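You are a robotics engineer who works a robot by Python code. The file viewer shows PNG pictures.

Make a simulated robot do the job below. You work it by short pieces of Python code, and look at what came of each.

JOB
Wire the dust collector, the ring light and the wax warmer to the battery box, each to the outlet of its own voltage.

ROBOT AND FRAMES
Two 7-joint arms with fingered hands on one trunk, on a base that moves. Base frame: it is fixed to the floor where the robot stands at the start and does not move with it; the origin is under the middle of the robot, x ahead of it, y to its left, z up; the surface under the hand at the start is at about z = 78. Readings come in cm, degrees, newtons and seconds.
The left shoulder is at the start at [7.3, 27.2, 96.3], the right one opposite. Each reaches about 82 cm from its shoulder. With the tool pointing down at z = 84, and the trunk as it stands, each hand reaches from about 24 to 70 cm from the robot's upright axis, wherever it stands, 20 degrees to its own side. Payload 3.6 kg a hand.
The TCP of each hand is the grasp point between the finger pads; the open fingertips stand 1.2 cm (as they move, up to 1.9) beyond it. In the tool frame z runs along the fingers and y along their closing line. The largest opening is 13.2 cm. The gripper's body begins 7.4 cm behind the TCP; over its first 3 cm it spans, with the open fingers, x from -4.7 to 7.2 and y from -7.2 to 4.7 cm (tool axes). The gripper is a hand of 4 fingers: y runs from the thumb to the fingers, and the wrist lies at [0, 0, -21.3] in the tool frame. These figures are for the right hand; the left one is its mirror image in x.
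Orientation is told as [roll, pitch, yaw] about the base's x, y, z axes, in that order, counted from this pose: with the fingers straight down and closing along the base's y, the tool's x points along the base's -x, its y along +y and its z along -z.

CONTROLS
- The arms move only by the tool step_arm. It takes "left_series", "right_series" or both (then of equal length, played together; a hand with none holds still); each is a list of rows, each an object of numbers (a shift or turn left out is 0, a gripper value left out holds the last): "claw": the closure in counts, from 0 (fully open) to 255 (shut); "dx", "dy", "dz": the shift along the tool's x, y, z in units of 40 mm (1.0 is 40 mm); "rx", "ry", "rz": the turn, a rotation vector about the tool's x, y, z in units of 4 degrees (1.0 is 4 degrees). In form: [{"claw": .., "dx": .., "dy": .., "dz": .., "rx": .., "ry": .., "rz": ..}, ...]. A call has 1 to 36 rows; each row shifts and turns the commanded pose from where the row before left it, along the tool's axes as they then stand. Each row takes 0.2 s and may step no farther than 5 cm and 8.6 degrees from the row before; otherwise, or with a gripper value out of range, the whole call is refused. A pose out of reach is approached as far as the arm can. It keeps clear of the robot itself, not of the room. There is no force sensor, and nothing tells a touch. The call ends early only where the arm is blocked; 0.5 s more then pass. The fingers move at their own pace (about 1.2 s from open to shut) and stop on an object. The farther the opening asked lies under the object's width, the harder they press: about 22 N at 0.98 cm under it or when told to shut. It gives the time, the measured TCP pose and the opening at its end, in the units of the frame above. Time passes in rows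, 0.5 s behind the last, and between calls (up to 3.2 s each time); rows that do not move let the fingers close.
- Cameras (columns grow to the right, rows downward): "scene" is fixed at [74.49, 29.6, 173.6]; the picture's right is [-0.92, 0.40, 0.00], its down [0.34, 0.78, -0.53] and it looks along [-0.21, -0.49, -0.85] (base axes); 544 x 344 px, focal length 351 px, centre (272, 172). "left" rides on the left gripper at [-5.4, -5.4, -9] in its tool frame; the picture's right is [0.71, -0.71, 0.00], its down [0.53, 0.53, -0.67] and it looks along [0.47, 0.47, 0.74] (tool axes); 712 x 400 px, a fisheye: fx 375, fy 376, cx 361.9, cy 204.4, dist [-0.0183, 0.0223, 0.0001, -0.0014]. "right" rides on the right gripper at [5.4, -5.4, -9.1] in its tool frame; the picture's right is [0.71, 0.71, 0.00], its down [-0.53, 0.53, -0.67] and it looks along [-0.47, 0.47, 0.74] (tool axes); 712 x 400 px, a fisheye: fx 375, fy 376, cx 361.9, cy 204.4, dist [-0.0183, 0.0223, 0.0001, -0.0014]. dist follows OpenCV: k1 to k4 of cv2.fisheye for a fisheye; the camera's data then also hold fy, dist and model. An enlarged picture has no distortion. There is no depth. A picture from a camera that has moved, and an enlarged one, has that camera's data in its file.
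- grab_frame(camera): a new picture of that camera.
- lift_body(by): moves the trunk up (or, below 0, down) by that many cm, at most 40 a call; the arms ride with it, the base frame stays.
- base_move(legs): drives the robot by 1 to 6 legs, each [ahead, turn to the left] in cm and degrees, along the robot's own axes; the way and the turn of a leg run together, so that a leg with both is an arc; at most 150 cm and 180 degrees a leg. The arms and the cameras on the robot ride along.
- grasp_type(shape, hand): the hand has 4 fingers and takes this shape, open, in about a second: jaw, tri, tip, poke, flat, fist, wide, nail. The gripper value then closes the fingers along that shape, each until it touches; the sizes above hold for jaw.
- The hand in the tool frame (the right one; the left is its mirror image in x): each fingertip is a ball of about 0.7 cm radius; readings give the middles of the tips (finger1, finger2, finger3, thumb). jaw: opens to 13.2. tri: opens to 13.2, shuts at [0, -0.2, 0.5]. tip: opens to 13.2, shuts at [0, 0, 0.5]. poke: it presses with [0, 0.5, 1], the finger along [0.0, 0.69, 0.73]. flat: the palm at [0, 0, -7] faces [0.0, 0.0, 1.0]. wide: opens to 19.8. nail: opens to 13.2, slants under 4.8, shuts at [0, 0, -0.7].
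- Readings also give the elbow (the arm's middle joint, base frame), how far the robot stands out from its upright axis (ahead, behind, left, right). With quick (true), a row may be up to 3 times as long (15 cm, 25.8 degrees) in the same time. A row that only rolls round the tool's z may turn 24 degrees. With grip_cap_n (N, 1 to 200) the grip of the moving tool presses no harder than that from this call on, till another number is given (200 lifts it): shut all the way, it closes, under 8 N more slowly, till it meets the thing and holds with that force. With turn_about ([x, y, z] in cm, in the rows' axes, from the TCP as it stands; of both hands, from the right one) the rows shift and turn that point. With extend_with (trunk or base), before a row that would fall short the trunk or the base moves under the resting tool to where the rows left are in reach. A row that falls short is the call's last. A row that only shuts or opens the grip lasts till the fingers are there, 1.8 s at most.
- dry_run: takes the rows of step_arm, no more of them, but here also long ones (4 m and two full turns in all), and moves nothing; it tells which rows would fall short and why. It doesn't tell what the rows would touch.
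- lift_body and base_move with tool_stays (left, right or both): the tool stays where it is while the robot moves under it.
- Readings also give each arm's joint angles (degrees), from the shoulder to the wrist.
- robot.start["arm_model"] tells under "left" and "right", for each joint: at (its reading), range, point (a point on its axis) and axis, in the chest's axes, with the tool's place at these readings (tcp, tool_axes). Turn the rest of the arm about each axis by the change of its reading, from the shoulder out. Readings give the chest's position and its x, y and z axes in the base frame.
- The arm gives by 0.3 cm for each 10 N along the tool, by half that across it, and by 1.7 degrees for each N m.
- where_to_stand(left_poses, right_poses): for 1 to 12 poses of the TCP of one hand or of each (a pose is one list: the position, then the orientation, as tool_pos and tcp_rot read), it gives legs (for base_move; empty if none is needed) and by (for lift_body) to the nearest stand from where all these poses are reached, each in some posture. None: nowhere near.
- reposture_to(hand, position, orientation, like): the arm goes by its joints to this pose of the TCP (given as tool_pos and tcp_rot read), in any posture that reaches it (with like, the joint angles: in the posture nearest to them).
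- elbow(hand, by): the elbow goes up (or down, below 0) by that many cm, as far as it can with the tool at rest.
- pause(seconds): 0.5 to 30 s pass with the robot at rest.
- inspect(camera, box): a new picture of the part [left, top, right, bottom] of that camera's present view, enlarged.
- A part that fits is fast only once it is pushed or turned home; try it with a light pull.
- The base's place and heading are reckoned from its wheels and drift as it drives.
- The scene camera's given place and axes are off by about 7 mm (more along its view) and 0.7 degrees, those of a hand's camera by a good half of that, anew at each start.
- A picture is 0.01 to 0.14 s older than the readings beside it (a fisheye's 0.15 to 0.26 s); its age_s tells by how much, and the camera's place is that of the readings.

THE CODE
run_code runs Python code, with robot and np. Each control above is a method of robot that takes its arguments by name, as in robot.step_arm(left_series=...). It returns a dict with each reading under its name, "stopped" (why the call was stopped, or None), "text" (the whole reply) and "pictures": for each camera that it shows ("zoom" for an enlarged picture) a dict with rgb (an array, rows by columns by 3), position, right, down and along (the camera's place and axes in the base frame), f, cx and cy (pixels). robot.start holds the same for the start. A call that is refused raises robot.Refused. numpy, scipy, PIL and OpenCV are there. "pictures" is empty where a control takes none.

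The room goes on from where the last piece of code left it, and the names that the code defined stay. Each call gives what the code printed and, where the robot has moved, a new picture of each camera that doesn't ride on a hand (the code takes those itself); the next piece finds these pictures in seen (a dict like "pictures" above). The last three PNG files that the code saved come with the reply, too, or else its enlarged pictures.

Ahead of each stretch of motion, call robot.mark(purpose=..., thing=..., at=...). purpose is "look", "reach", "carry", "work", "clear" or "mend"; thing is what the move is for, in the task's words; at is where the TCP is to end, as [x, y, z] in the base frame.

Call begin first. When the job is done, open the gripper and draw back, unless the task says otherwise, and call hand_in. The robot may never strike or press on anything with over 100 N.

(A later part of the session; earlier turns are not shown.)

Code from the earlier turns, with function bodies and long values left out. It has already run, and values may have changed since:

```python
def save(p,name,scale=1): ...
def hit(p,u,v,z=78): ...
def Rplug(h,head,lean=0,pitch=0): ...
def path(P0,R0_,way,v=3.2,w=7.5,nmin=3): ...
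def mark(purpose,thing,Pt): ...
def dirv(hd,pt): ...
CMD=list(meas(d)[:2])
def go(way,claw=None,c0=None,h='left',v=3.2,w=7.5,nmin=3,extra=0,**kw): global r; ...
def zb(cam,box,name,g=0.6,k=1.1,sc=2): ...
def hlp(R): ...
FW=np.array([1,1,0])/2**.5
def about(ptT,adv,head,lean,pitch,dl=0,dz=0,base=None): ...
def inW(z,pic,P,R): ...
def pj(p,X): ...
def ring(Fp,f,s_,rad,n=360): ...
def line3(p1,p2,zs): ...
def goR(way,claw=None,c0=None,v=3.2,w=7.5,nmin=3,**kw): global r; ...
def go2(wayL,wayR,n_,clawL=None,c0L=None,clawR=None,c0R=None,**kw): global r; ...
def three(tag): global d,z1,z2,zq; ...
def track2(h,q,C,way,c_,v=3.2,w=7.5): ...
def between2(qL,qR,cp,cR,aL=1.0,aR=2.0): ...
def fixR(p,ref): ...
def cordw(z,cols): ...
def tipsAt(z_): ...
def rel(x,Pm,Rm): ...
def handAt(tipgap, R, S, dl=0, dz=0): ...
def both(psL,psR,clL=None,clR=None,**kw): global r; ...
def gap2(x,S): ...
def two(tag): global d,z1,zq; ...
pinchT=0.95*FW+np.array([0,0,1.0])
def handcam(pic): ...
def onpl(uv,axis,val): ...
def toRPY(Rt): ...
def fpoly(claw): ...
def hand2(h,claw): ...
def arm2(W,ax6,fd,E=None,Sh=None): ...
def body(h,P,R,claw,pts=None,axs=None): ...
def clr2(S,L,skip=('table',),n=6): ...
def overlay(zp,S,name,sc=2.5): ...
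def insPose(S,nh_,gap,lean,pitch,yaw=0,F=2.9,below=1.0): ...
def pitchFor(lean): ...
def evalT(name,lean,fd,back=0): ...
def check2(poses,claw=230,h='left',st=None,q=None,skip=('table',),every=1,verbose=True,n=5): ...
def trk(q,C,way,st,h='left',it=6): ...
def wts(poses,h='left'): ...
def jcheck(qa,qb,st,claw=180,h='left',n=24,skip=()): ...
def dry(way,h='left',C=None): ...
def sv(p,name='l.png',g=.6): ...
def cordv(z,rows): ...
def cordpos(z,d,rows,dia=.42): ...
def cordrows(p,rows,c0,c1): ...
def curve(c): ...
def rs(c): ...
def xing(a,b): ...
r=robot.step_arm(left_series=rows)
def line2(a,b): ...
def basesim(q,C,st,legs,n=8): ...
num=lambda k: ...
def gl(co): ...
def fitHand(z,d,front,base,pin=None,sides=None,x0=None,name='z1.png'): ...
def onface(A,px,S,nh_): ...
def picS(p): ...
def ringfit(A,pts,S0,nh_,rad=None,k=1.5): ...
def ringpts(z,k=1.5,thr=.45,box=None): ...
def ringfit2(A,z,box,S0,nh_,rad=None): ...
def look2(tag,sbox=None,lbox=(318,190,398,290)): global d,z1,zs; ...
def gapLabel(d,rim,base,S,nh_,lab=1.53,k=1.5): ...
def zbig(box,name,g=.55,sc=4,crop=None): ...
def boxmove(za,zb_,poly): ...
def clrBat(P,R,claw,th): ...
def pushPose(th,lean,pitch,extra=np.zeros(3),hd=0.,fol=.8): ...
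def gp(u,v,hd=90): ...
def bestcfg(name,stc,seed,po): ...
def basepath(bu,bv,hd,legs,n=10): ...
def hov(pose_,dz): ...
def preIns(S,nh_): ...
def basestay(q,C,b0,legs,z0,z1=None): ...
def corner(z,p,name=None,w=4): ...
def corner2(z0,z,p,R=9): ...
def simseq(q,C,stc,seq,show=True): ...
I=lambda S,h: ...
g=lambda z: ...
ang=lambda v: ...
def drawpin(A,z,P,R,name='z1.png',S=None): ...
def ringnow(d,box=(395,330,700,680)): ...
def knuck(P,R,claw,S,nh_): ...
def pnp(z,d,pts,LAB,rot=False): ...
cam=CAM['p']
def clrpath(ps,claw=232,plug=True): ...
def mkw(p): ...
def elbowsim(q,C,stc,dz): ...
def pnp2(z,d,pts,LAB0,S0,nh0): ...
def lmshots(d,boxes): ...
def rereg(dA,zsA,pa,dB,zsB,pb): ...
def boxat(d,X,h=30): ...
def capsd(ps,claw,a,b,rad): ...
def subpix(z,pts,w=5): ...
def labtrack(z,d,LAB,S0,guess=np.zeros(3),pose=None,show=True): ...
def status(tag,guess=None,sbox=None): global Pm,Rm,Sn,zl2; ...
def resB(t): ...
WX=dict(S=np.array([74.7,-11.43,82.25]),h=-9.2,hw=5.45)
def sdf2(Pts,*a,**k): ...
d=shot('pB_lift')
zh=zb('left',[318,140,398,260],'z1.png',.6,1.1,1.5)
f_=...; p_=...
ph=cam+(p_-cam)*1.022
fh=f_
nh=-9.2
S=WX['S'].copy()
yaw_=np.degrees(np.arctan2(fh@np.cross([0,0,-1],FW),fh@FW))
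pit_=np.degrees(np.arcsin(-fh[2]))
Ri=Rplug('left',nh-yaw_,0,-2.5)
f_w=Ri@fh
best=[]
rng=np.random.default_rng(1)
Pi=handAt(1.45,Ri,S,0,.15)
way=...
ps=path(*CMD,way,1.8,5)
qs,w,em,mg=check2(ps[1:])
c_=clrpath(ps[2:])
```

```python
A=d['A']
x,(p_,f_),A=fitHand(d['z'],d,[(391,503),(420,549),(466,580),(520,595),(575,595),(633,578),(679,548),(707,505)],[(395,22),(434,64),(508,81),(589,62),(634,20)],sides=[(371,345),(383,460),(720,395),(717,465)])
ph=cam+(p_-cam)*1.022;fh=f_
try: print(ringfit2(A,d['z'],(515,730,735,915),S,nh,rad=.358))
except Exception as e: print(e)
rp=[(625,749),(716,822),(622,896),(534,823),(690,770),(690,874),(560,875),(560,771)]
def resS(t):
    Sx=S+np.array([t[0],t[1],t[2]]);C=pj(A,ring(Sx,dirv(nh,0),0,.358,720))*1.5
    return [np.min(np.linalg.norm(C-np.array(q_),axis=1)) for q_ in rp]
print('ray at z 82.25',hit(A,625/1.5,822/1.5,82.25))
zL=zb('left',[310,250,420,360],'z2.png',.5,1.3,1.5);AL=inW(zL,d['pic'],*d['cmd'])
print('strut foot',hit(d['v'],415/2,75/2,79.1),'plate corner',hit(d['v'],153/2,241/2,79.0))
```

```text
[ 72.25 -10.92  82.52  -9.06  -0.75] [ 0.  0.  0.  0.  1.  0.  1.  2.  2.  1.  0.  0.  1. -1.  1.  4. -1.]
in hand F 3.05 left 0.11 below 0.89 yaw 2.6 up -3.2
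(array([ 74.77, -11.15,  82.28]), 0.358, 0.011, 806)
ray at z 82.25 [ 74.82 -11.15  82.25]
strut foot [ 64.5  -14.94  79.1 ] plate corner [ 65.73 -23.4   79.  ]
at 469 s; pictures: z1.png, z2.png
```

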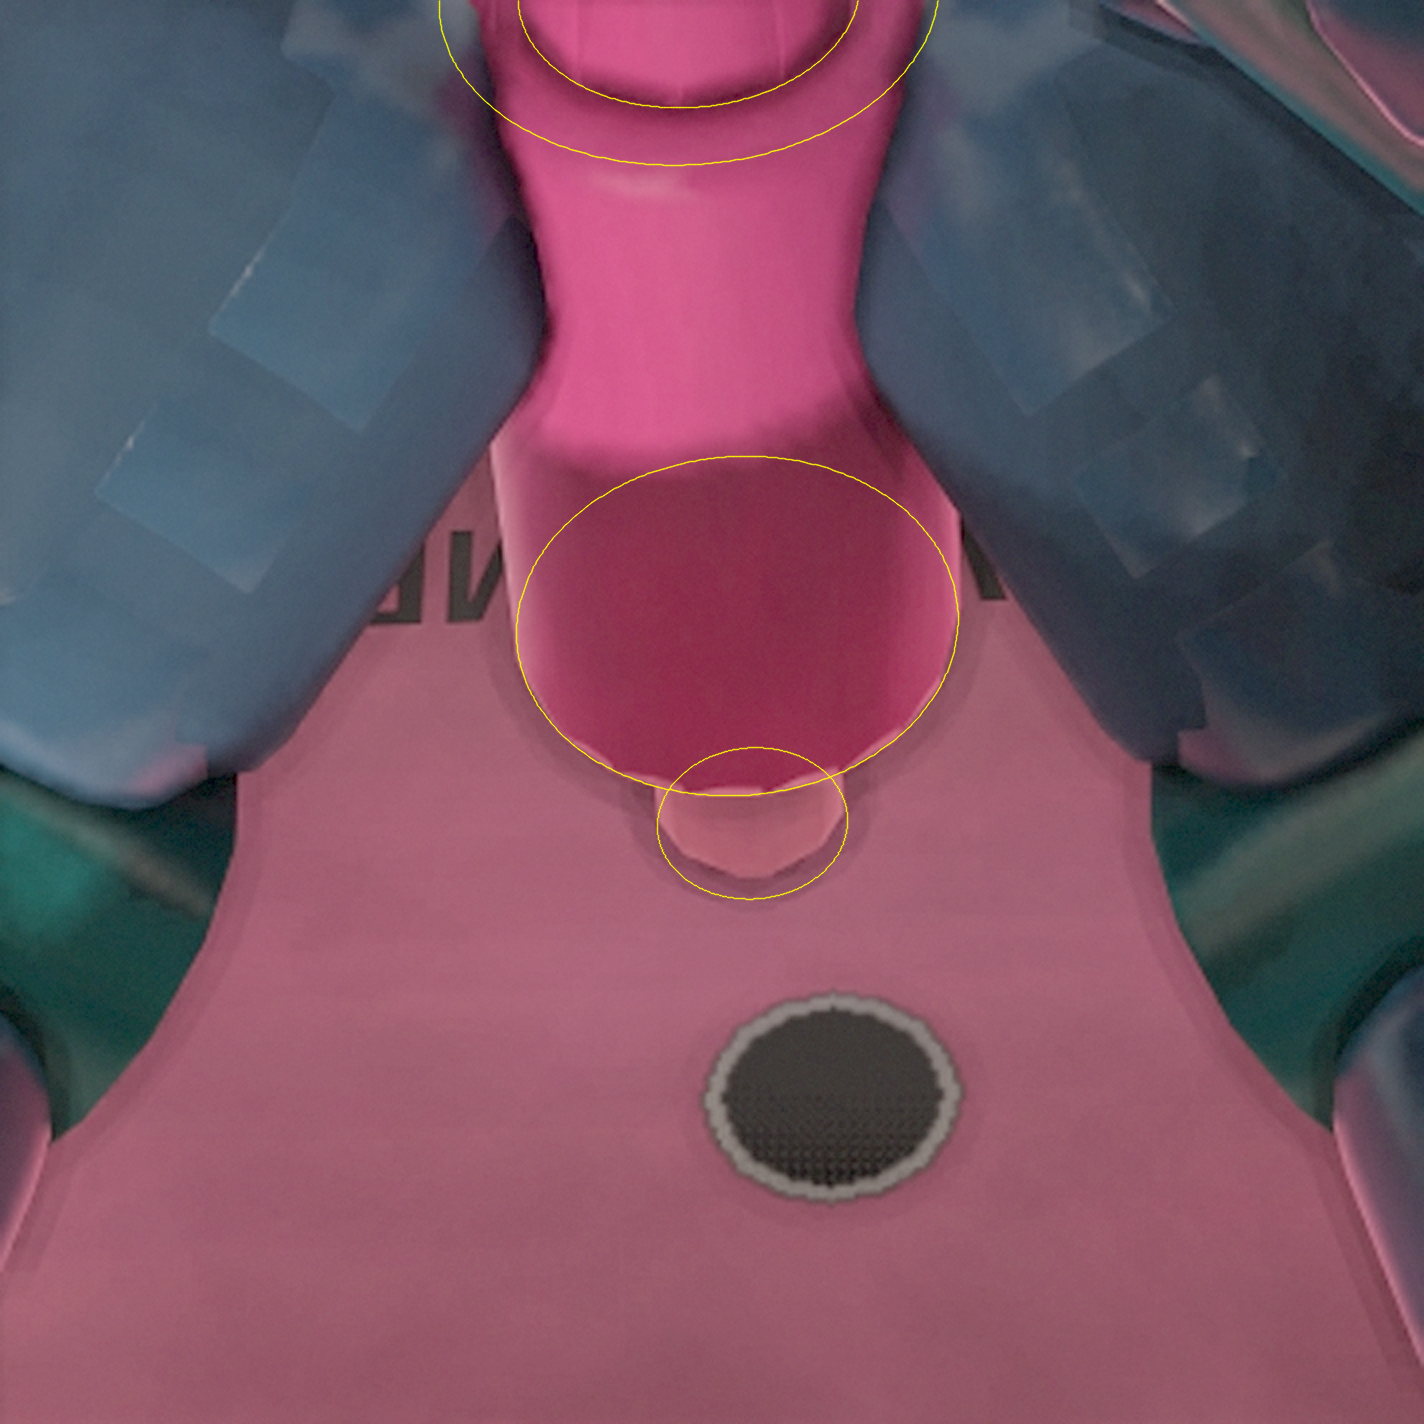

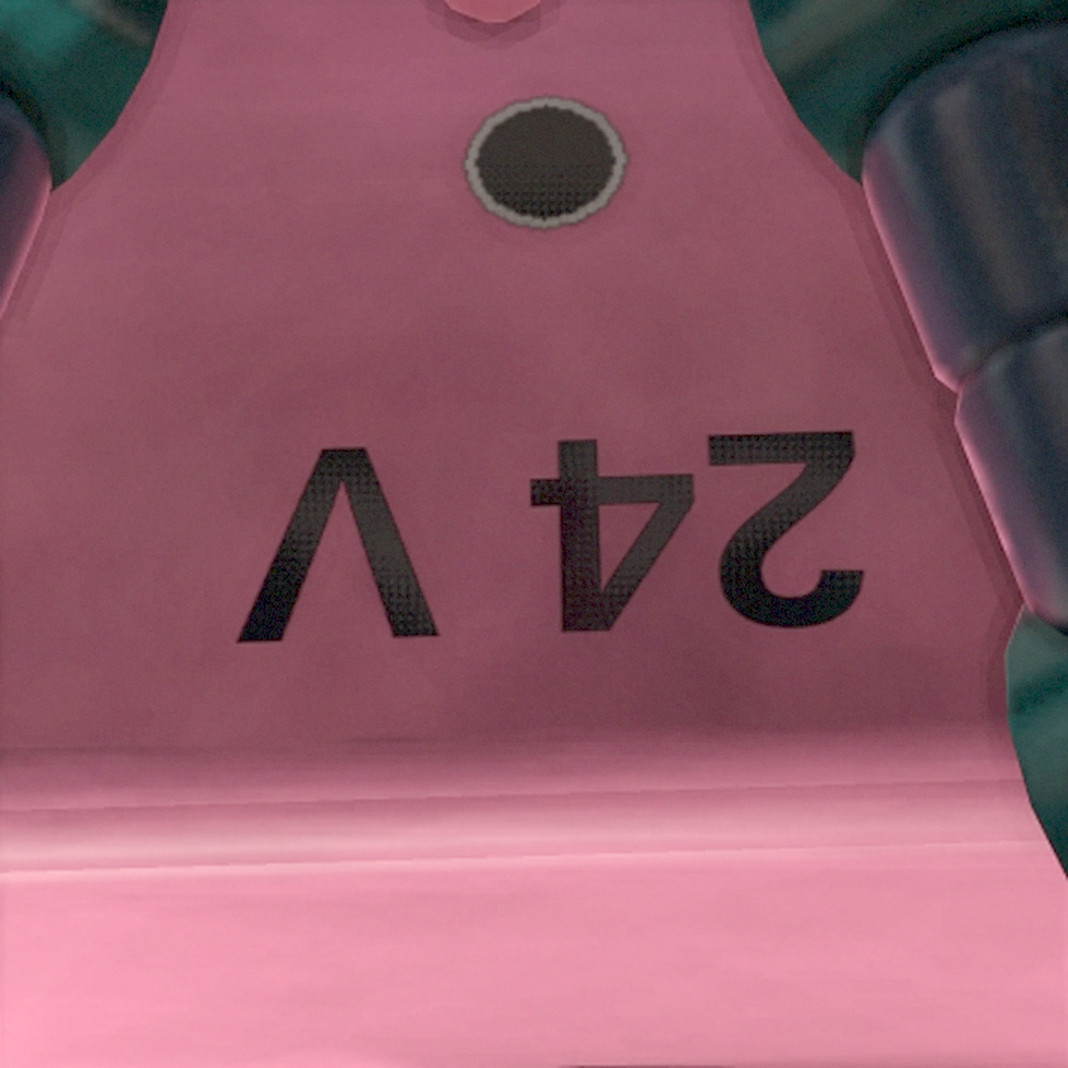

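```python
S=np.array([74.78,-11.15,82.27])
a=hit(AL,0,873/1.5,85.55);b=hit(AL,1040/1.5,840/1.5,85.55);h1=np.degrees(np.arctan2(-(b-a)[0],(b-a)[1]))
a=hit(AL,321/1.5,449/1.5,83.8);b=hit(AL,853/1.5,431/1.5,83.8);h2=np.degrees(np.arctan2(-(b-a)[0],(b-a)[1]));print(h1,h2)
nh=round((h1+h2)/2,1)
pts=[(236,642),(439,635),(321,449),(363,448),(558,441),(597,440),(709,436),(853,431),(563,631)]
LAB=np.array([onface(AL,(p[0]/1.5,p[1]/1.5),S,nh) for p in pts]);S0_=S.copy();nh0_=nh;print(LAB.round(2),onface(AL,(546/1.5,162/1.5),S,nh))
labw=float(LAB[2:8,2].mean()-onface(AL,(546/1.5,162/1.5),S,nh)[2]);print('lab',labw)
WX['S']=S.copy();WX['h']=nh
yaw_=np.degrees(np.arctan2(fh@np.cross([0,0,-1],FW),fh@FW))
Ri=Rplug('left',nh-yaw_,0,-2.5);Pq=handAt(.5,Ri,S,0,.05);print(Pq,knuck(Pq,Ri,236,S,nh))
go([(Pq,Ri)],v=.8)
look2('pB_05');drawpin(d['A'],d['z'],*CMD,S=S)
```

```text
-8.672902060469246 -8.851809261016383
[[ 74.57 -12.52  84.76]
 [ 74.7  -11.65  84.76]
 [ 74.62 -12.19  83.83]
 [ 74.65 -12.    83.83]
 [ 74.79 -11.12  83.83]
 [ 74.81 -10.94  83.83]
 [ 74.89 -10.44  83.83]
 [ 74.99  -9.79  83.83]
 [ 74.79 -11.11  84.76]] [ 74.78 -11.14  82.28]
lab 1.5445531363625662
[ 70.14 -10.38  83.29] (1.27, [74.01, -8.55, 86.19], np.str_('knuck'))
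t 470.2 stopped None P [ 70.07 -10.44  83.03] head -11.8 nose-up 2.3 up [-0.04  0.01  1.  ] w 1.56 q [10.6, 78.2, -55.4, 91.5, 69.7, -46.6, 52.6] elbow [ 72.8  10.4 125. ]
  cmd [ 70.14 -10.38  83.29] read-cmd [[-0.07, -0.06, -0.26], [-0.08, 0.17, 0.01]] rot [ 0.05  0.22 -0.32]
  cam-cmd [-0.02 -0.11 -0.13]
[[-1.1, 0.01, 0.36], [0.07, 1.47, 0.4], [1.44, -0.01, 0.53], [-0.02, -0.94, 0.48]]
axis meets face at [-0.   -0.    0.04] tip [-0.49  0.08  0.05]
at 470 s; pictures: scene, z1.png
```

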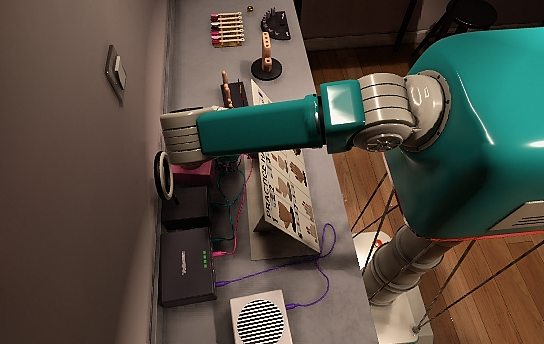

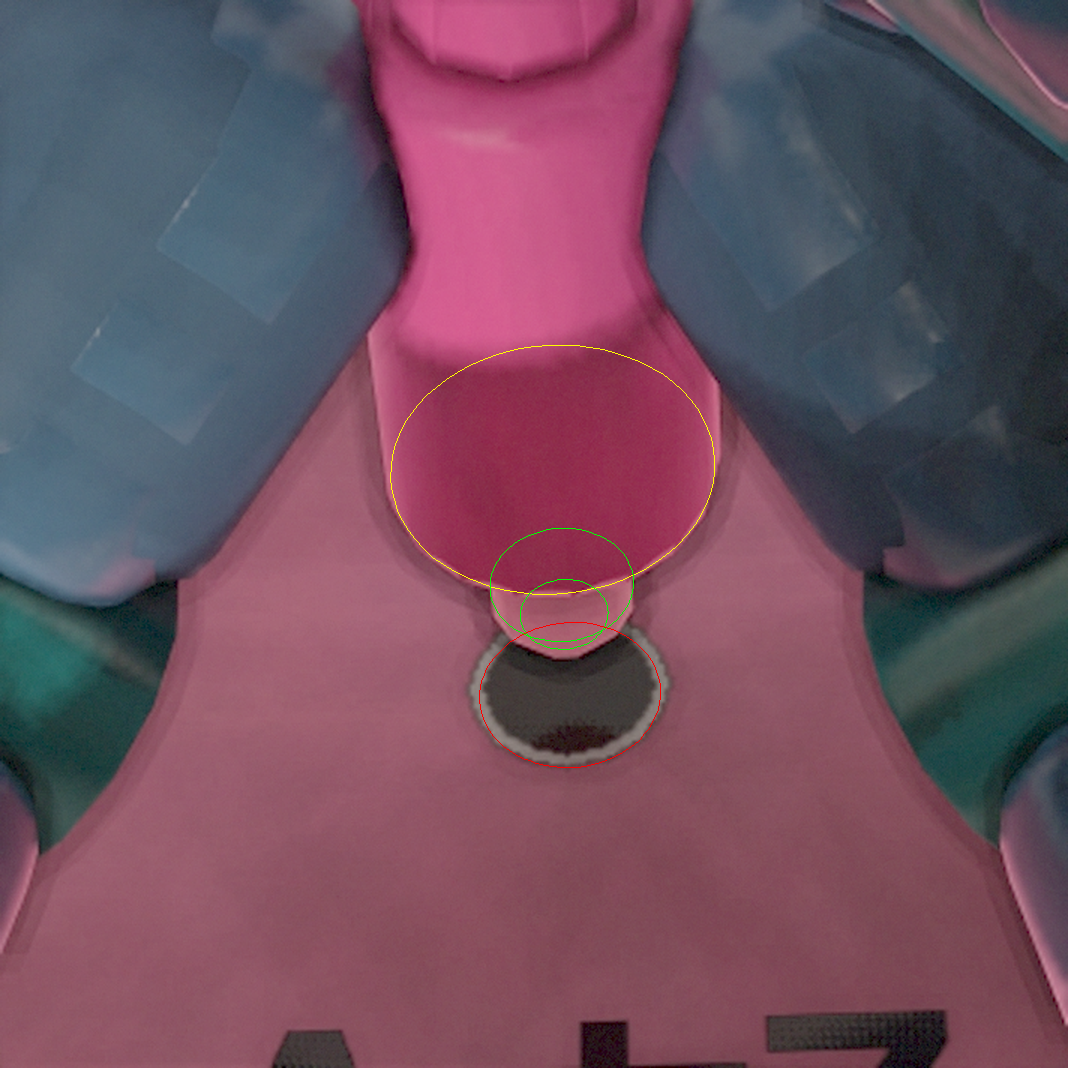

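```python
Pq=handAt(-.4,Ri,S,0,.02);print(Pq,knuck(Pq,Ri,236,S,nh))
mark('work','wax warmer cord plug into the wax warmer',handAt(-.885,Ri,S,0,0))
go([(Pq,Ri)],v=.5)
look2('pB_in1',lbox=(318,190,398,290))
```

```text
[ 71.03 -10.52  83.26] (0.56, [74.63, -8.87, 85.91], np.str_('knuck'))
t 471.2 stopped None P [ 70.79 -10.64  83.09] head -11.3 nose-up 2.1 up [-0.04  0.01  1.  ] w 1.56 q [10.8, 78.1, -55.2, 89.9, 71.4, -46.5, 50.8] elbow [ 72.8  10.  125. ]
  cmd [ 71.03 -10.52  83.26] read-cmd [[-0.23, -0.12, -0.17], [-0.32, 0.13, 0.06]] rot [0.11 0.43 0.15]
  cam-cmd [-0.21 -0.16 -0.06]
[[-1.1, 0.01, 0.36], [0.07, 1.47, 0.4], [1.4, -0.05, 0.4], [-0.02, -0.94, 0.48]]
at 471 s; pictures: scene, z1.png
```

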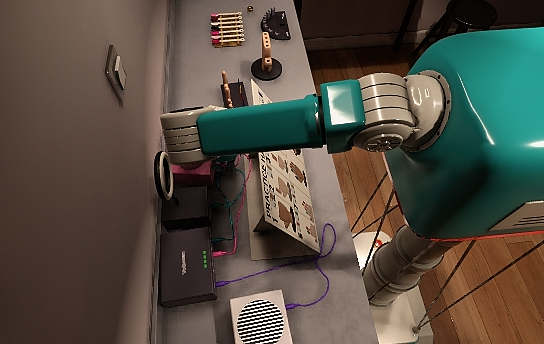

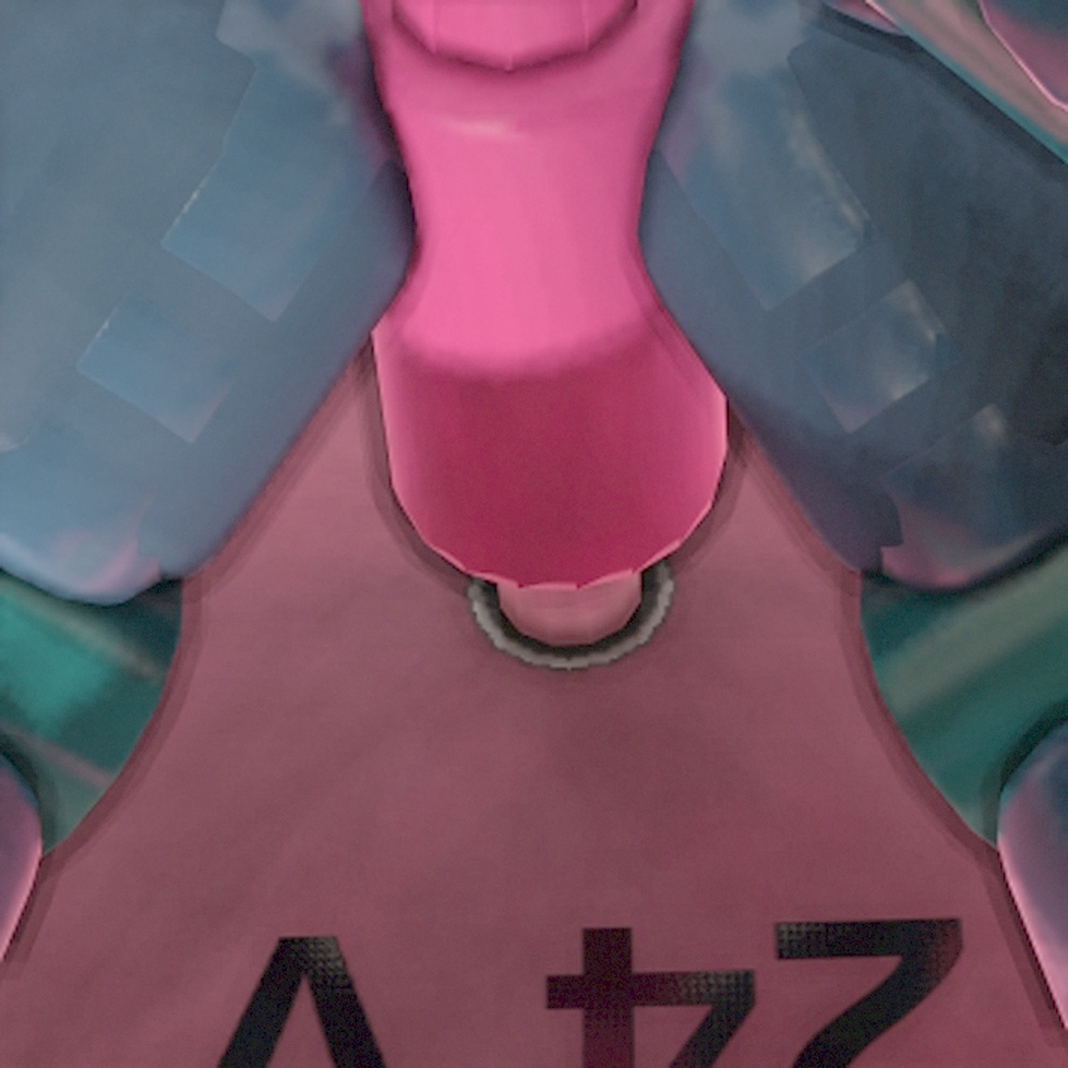

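```python
hd=nh-yaw_
T=about(pinchT,.55,hd,0,-4,0.02,.02);print(T[0],knuck(T[0]-dirv(nh,0)*.5,T[1],236,S,nh))
go([T],v=.5)
look2('pB_in2',lbox=(313,205,408,315))
```

```text
[ 71.55 -10.58  83.26] (0.64, [74.59, -8.84, 85.99], np.str_('knuck'))
t 472.2 stopped None P [ 71.19 -10.64  83.06] head -11.4 nose-up 3.5 up [-0.06  0.01  1.  ] w 1.53 q [10.8, 78.1, -55.3, 90.0, 69.4, -46.7, 52.3] elbow [ 72.8  10.  125. ]
  cmd [ 71.55 -10.58  83.26] read-cmd [[-0.36, -0.06, -0.2], [-0.4, 0.16, 0.06]] rot [0.19 0.52 0.1 ]
  cam-cmd [-0.44 -0.15 -0.13]
[[-1.1, 0.01, 0.36], [0.07, 1.47, 0.4], [1.4, -0.05, 0.4], [-0.02, -0.94, 0.48]]
at 472 s; pictures: scene, z1.png
```

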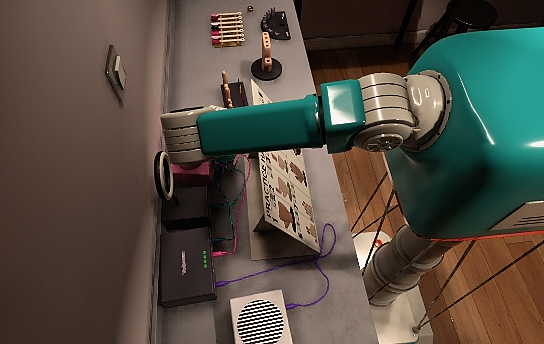

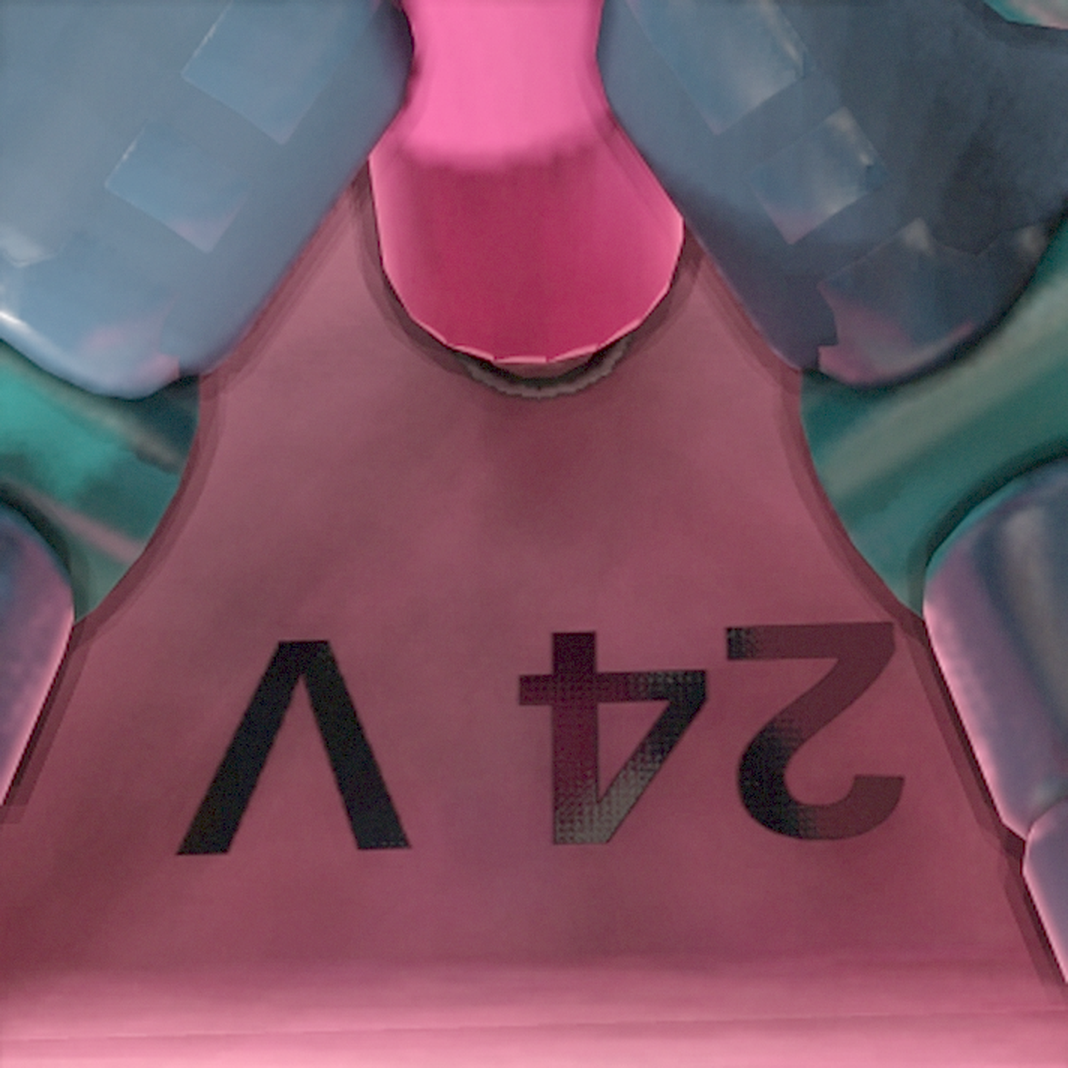

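```python
pts=[(176,855),(411,848),(279,641),(328,640),(552,632),(596,631),(726,627),(892,623),(553,845)]
Sn,nhn=pnp2(d['z'],d,pts,LAB,S0_,nh0_)
gapLabel(d,(528,364),(552,632),Sn,nhn,labw)
Pm,Rm,_=d['meas'];print(knuck(Pm,Rm,232,Sn,nhn))
```

```text
socket [ 74.89 -11.18  82.17] nh -9.0 res [-1. -0.  0. -1. -2.  1. -2.  0. -0.  1.  1.  1.  1.  1.  1. -1.  2. -2.
 -4.]
rim-label 1.343 tan 0.80 gap 0.50 label z 83.72 hand [ 71.15 -10.6   83.17]
(0.53, [74.76, -8.9, 85.88], np.str_('knuck'))
at 472 s; pictures: none, as the robot has not moved
```

```python
nh=-9.0
T=about(pinchT,.6,hd,0,-7,0.02,.02);print(T[0],knuck(T[0]-dirv(nh,0)*.6,T[1],236,Sn,nh))
go([T],v=.6)
look2('pB_in3',lbox=(313,205,408,315))
```

```text
[ 72.1  -10.65  83.22] (0.61, [74.9, -8.86, 86.11], np.str_('knuck'))
t 473.2 stopped None P [ 71.86 -10.65  83.  ] head -11.2 nose-up 6.4 up [-0.11  0.02  0.99] w 1.53 q [10.7, 78.0, -55.6, 90.7, 64.5, -47.0, 56.1] elbow [ 72.2   9.8 124.8]
  cmd [ 72.1  -10.65  83.22] read-cmd [[-0.24, -0.01, -0.22], [-0.3, 0.15, 0.03]] rot [0.15 0.57 0.13]
  cam-cmd [-0.21 -0.15 -0.07]
[[-1.1, 0.01, 0.36], [0.07, 1.47, 0.4], [1.4, -0.05, 0.4], [-0.02, -0.94, 0.48]]
at 473 s; pictures: scene, z1.png
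```

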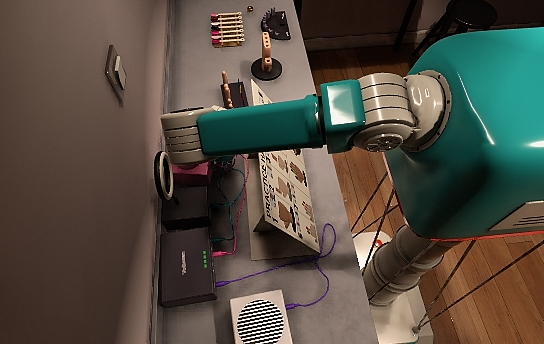

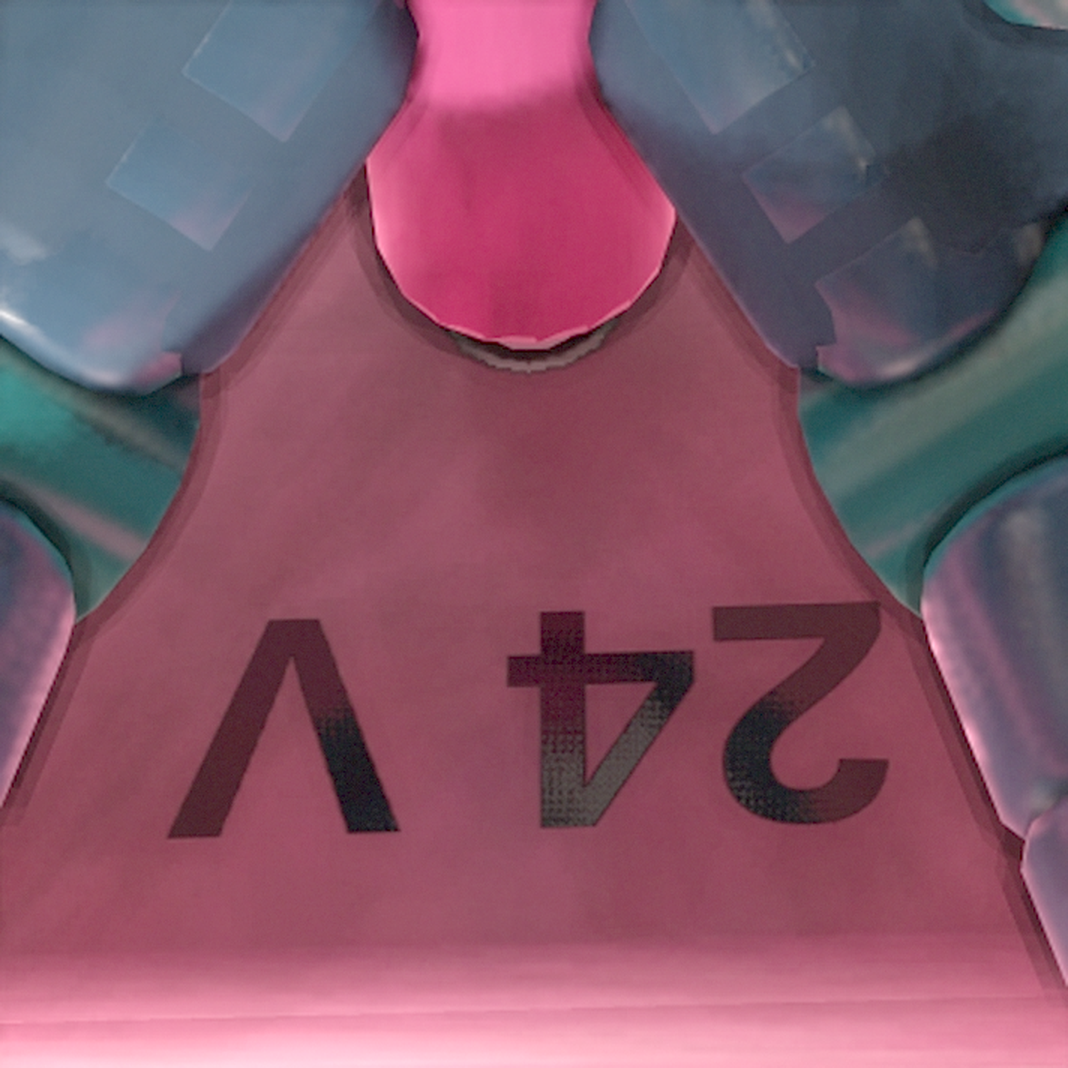

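```python
pts=[(166,838),(401,831),(269,620),(318,619),(541,612),(585,611),(713,607),(878,602),(541,828)]
Sn,nhn=pnp2(d['z'],d,pts,LAB,S0_,nh0_)
gapLabel(d,(522,351),(541,612),Sn,nhn,labw)
Pm,Rm,_=d['meas'];print(knuck(Pm,Rm,232,Sn,nhn))
zs=zbig([140,130,240,230],'z3.png',sc=3,crop=(0,0,344,344))
```

```text
socket [ 75.58 -11.28  82.22] nh -8.8 res [ 1. -0. -1. -0. -1.  1. -2.  1. -1.  0.  0.  0.  1.  0.  1.  0.  2. -2.
 -2.]
rim-label 1.270 tan 0.72 gap 0.45 label z 83.77 hand [ 71.85 -10.65  83.14]
(0.72, [75.32, -8.92, 86.01], np.str_('knuck'))
at 473 s; pictures: z3.png
```

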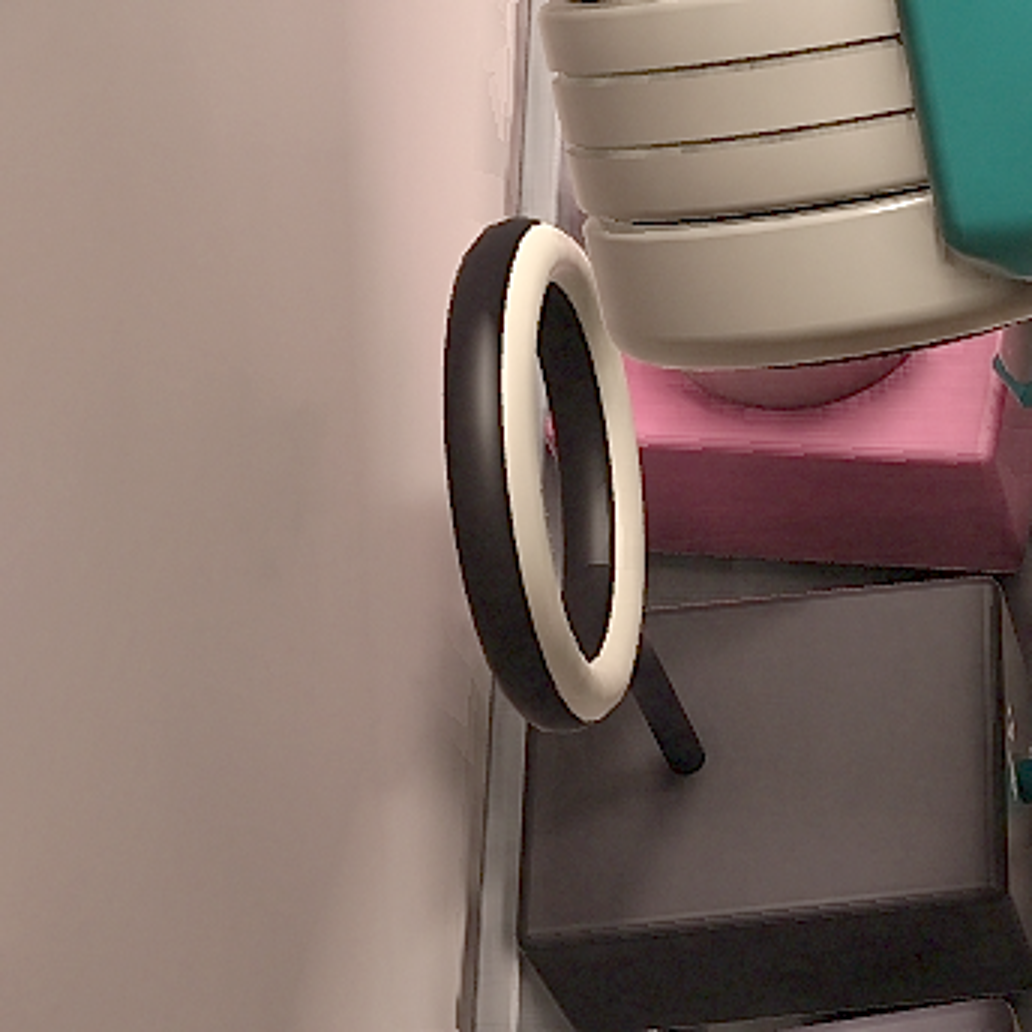

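```python
nh=-8.8
T=about(pinchT,.7,hd+.3,0,-7.5,0.0,.04);print(T[0],knuck(T[0]-dirv(nh,0)*.6,T[1],236,Sn+dirv(nh,0)*.1,nh))
go([T],v=.7)
look2('pB_in4',lbox=(313,205,408,315))
```

```text
[ 72.78 -10.76  83.25] (0.74, [75.55, -8.95, 86.17], np.str_('knuck'))
t 474.3 stopped None P [ 72.17 -11.02  83.14] head -11.5 nose-up 6.9 up [-0.12  0.03  0.99] w 1.52 q [10.9, 77.8, -55.5, 90.1, 64.2, -47.0, 55.8] elbow [ 72.6   9.7 124.8]
  cmd [ 72.78 -10.76  83.25] read-cmd [[-0.62, -0.27, -0.11], [-0.64, -0.11, 0.04]] rot [-0.03  0.61 -0.37]
  cam-cmd [-0.49 -0.29 -0.11]
[[-1.1, 0.01, 0.36], [0.07, 1.47, 0.4], [1.3, -0.03, 0.43], [-0.02, -0.94, 0.48]]
at 474 s; pictures: scene, z1.png
```

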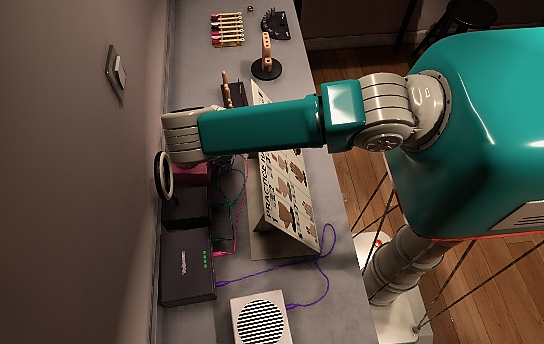

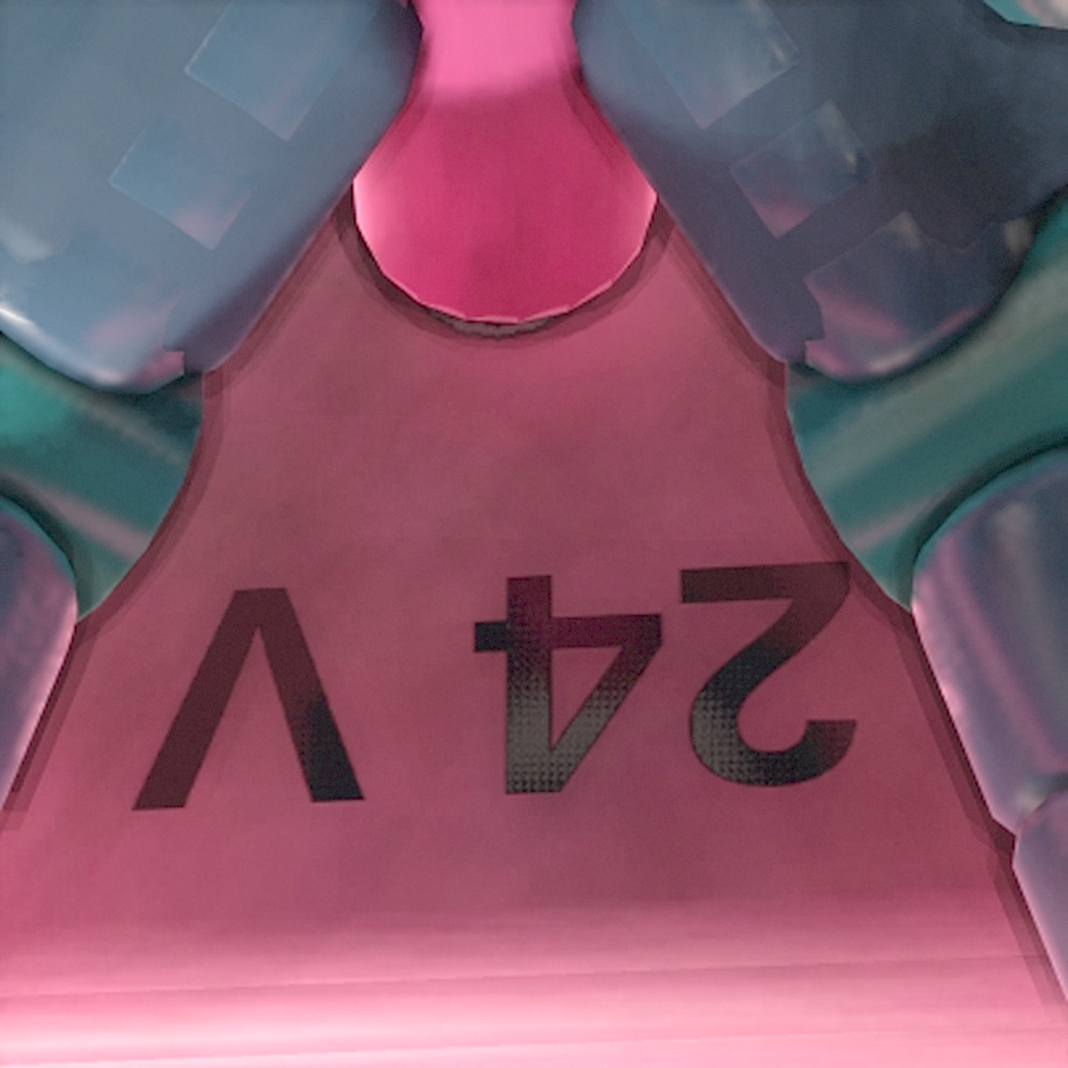

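```python
pts=[(132,810),(365,799),(236,590),(285,588),(507,577),(551,575),(680,570),(847,562),(506,795)]
Sn,nhn=pnp2(d['z'],d,pts,LAB,S0_,nh0_)
gapLabel(d,(497,324),(507,577),Sn,nhn,labw)
Pm,Rm,_=d['meas'];print(knuck(Pm,Rm,232,Sn,nhn))
zh=zb('left',[318,140,398,260],'z2.png',.6,1.1,1.5)
```

```text
socket [ 75.76 -11.72  82.23] nh -6.9 res [ 0. -1. -0. -0. -1.  1. -2.  1. -0.  1.  1.  1.  1. -0.  0. -0.  1. -3.
 -1.]
rim-label 1.225 tan 0.72 gap 0.39 label z 83.78 hand [ 72.2  -10.98  83.19]
(0.62, [75.65, -9.25, 86.09], np.str_('knuck'))
at 474 s; pictures: z2.png
```

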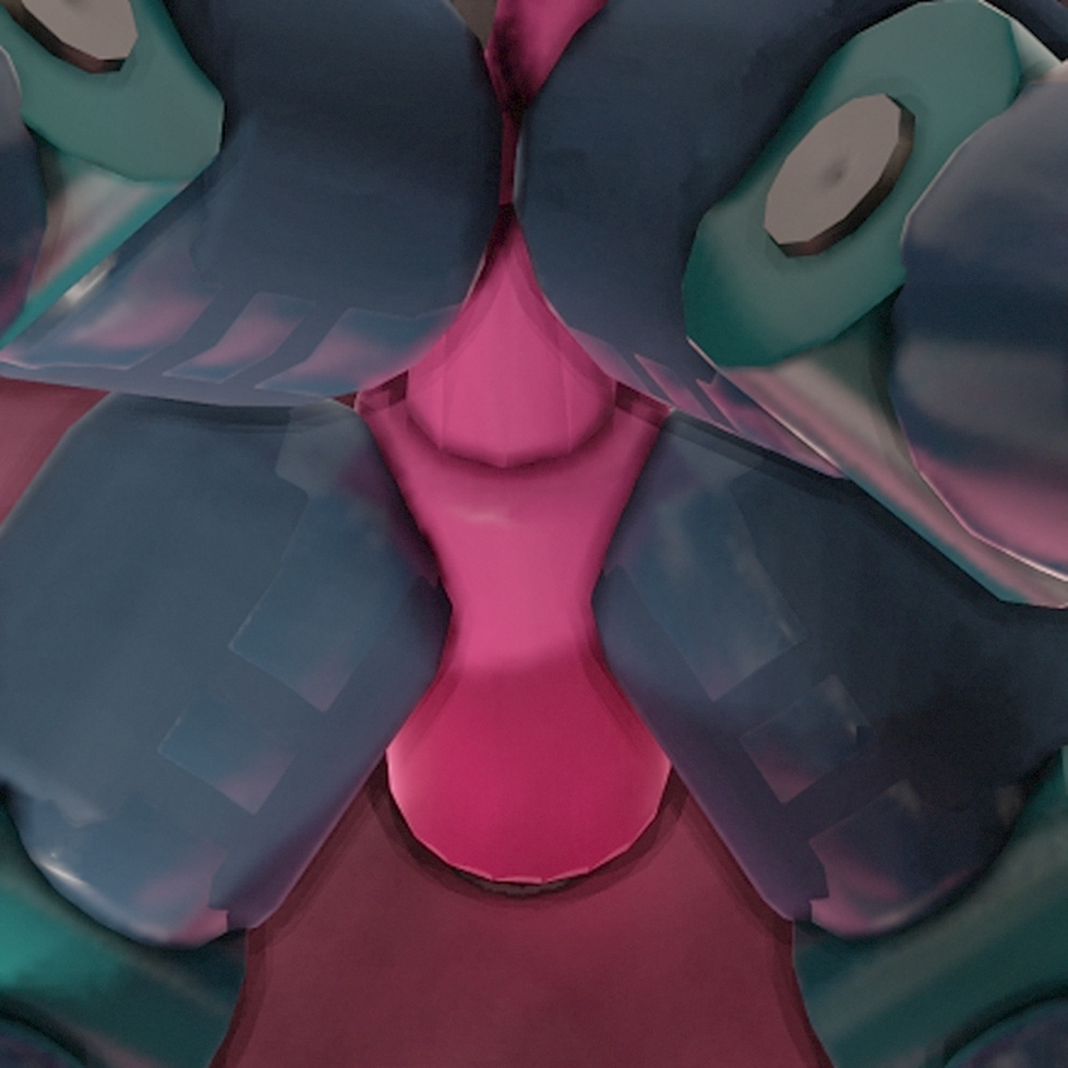

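```python
x,(p_,f_),A=fitHand(zh,d,[(391,790),(414,835),(450,866),(496,882),(542,883),(592,872),(632,843),(661,799)],[(410,420),(445,455),(507,467),(571,453),(608,421)],sides=None,x0=np.r_[CMD[0]+CMD[1]@ph,-8,0])
Pm,Rm,_=d['meas'];p2=cam+(p_-cam)*1.022;f_w=Rm@f_
print('front',(Pm+Rm@p2).round(2),'heading',np.degrees(np.arctan2(f_w[1],f_w[0])),'pitch',np.degrees(np.arcsin(f_w[2])),'rel socket',(Pm+Rm@p2-Sn).round(2))
```

```text
[ 75.88 -11.35  82.41  -9.92   1.87] [1. 2. 0. 1. 0. 2. 1. 0. 0. 1. 1. 0. 0.]
in hand F 3.02 left 0.01 below 1.25 yaw 1.2 up -5.6
front [ 75.54 -11.65  82.12] heading -10.291117981626998 pitch 1.331761144388736 rel socket [-0.22  0.07 -0.11]
at 474 s; pictures: z1.png
```

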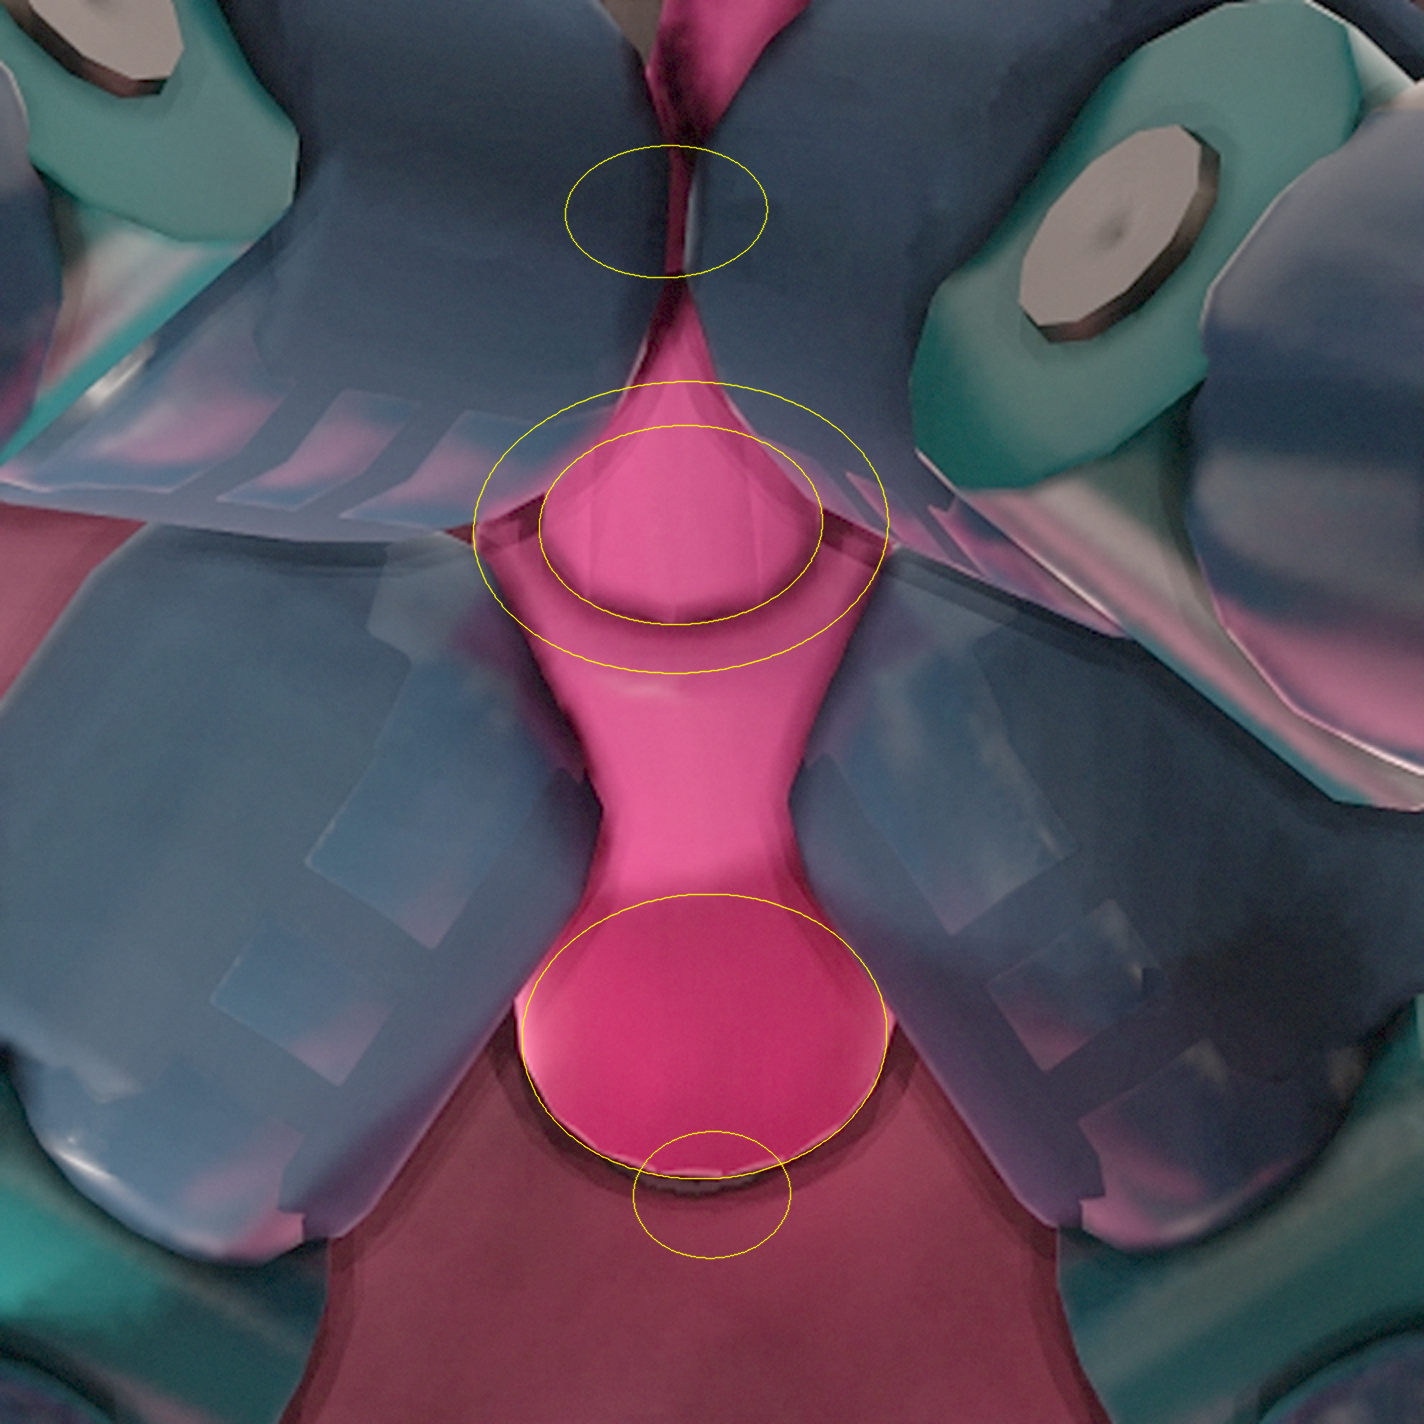

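```python
nh=-6.5
T=about(p2,.35,-7.2,0,-7,-.12,.02);print(T[0],knuck(T[0]-dirv(nh,0)*.6,T[1],236,Sn,nh))
go([T],v=.6,w=2)
look2('pB_in5',lbox=(313,205,408,315))
```

```text
[ 73.09 -11.15  83.3 ] (0.65, [74.75, -9.07, 85.8], np.str_('fing'))
t 475.4 stopped None P [ 72.43 -11.46  83.15] head -7.1 nose-up 6.4 up [-0.11  0.02  0.99] w 1.49 q [11.3, 77.3, -54.8, 88.6, 66.0, -47.7, 57.9] elbow [ 72.8   9.5 124.7]
  cmd [ 73.09 -11.15  83.3 ] read-cmd [[-0.66, -0.31, -0.15], [-0.66, -0.16, 0.08]] rot [-0.23  0.61  0.05]
  cam-cmd [-0.65 -0.39 -0.03]
[[-1.1, 0.01, 0.36], [0.07, 1.47, 0.4], [1.3, -0.03, 0.43], [-0.02, -0.94, 0.48]]
at 475 s; pictures: scene, z1.png
```

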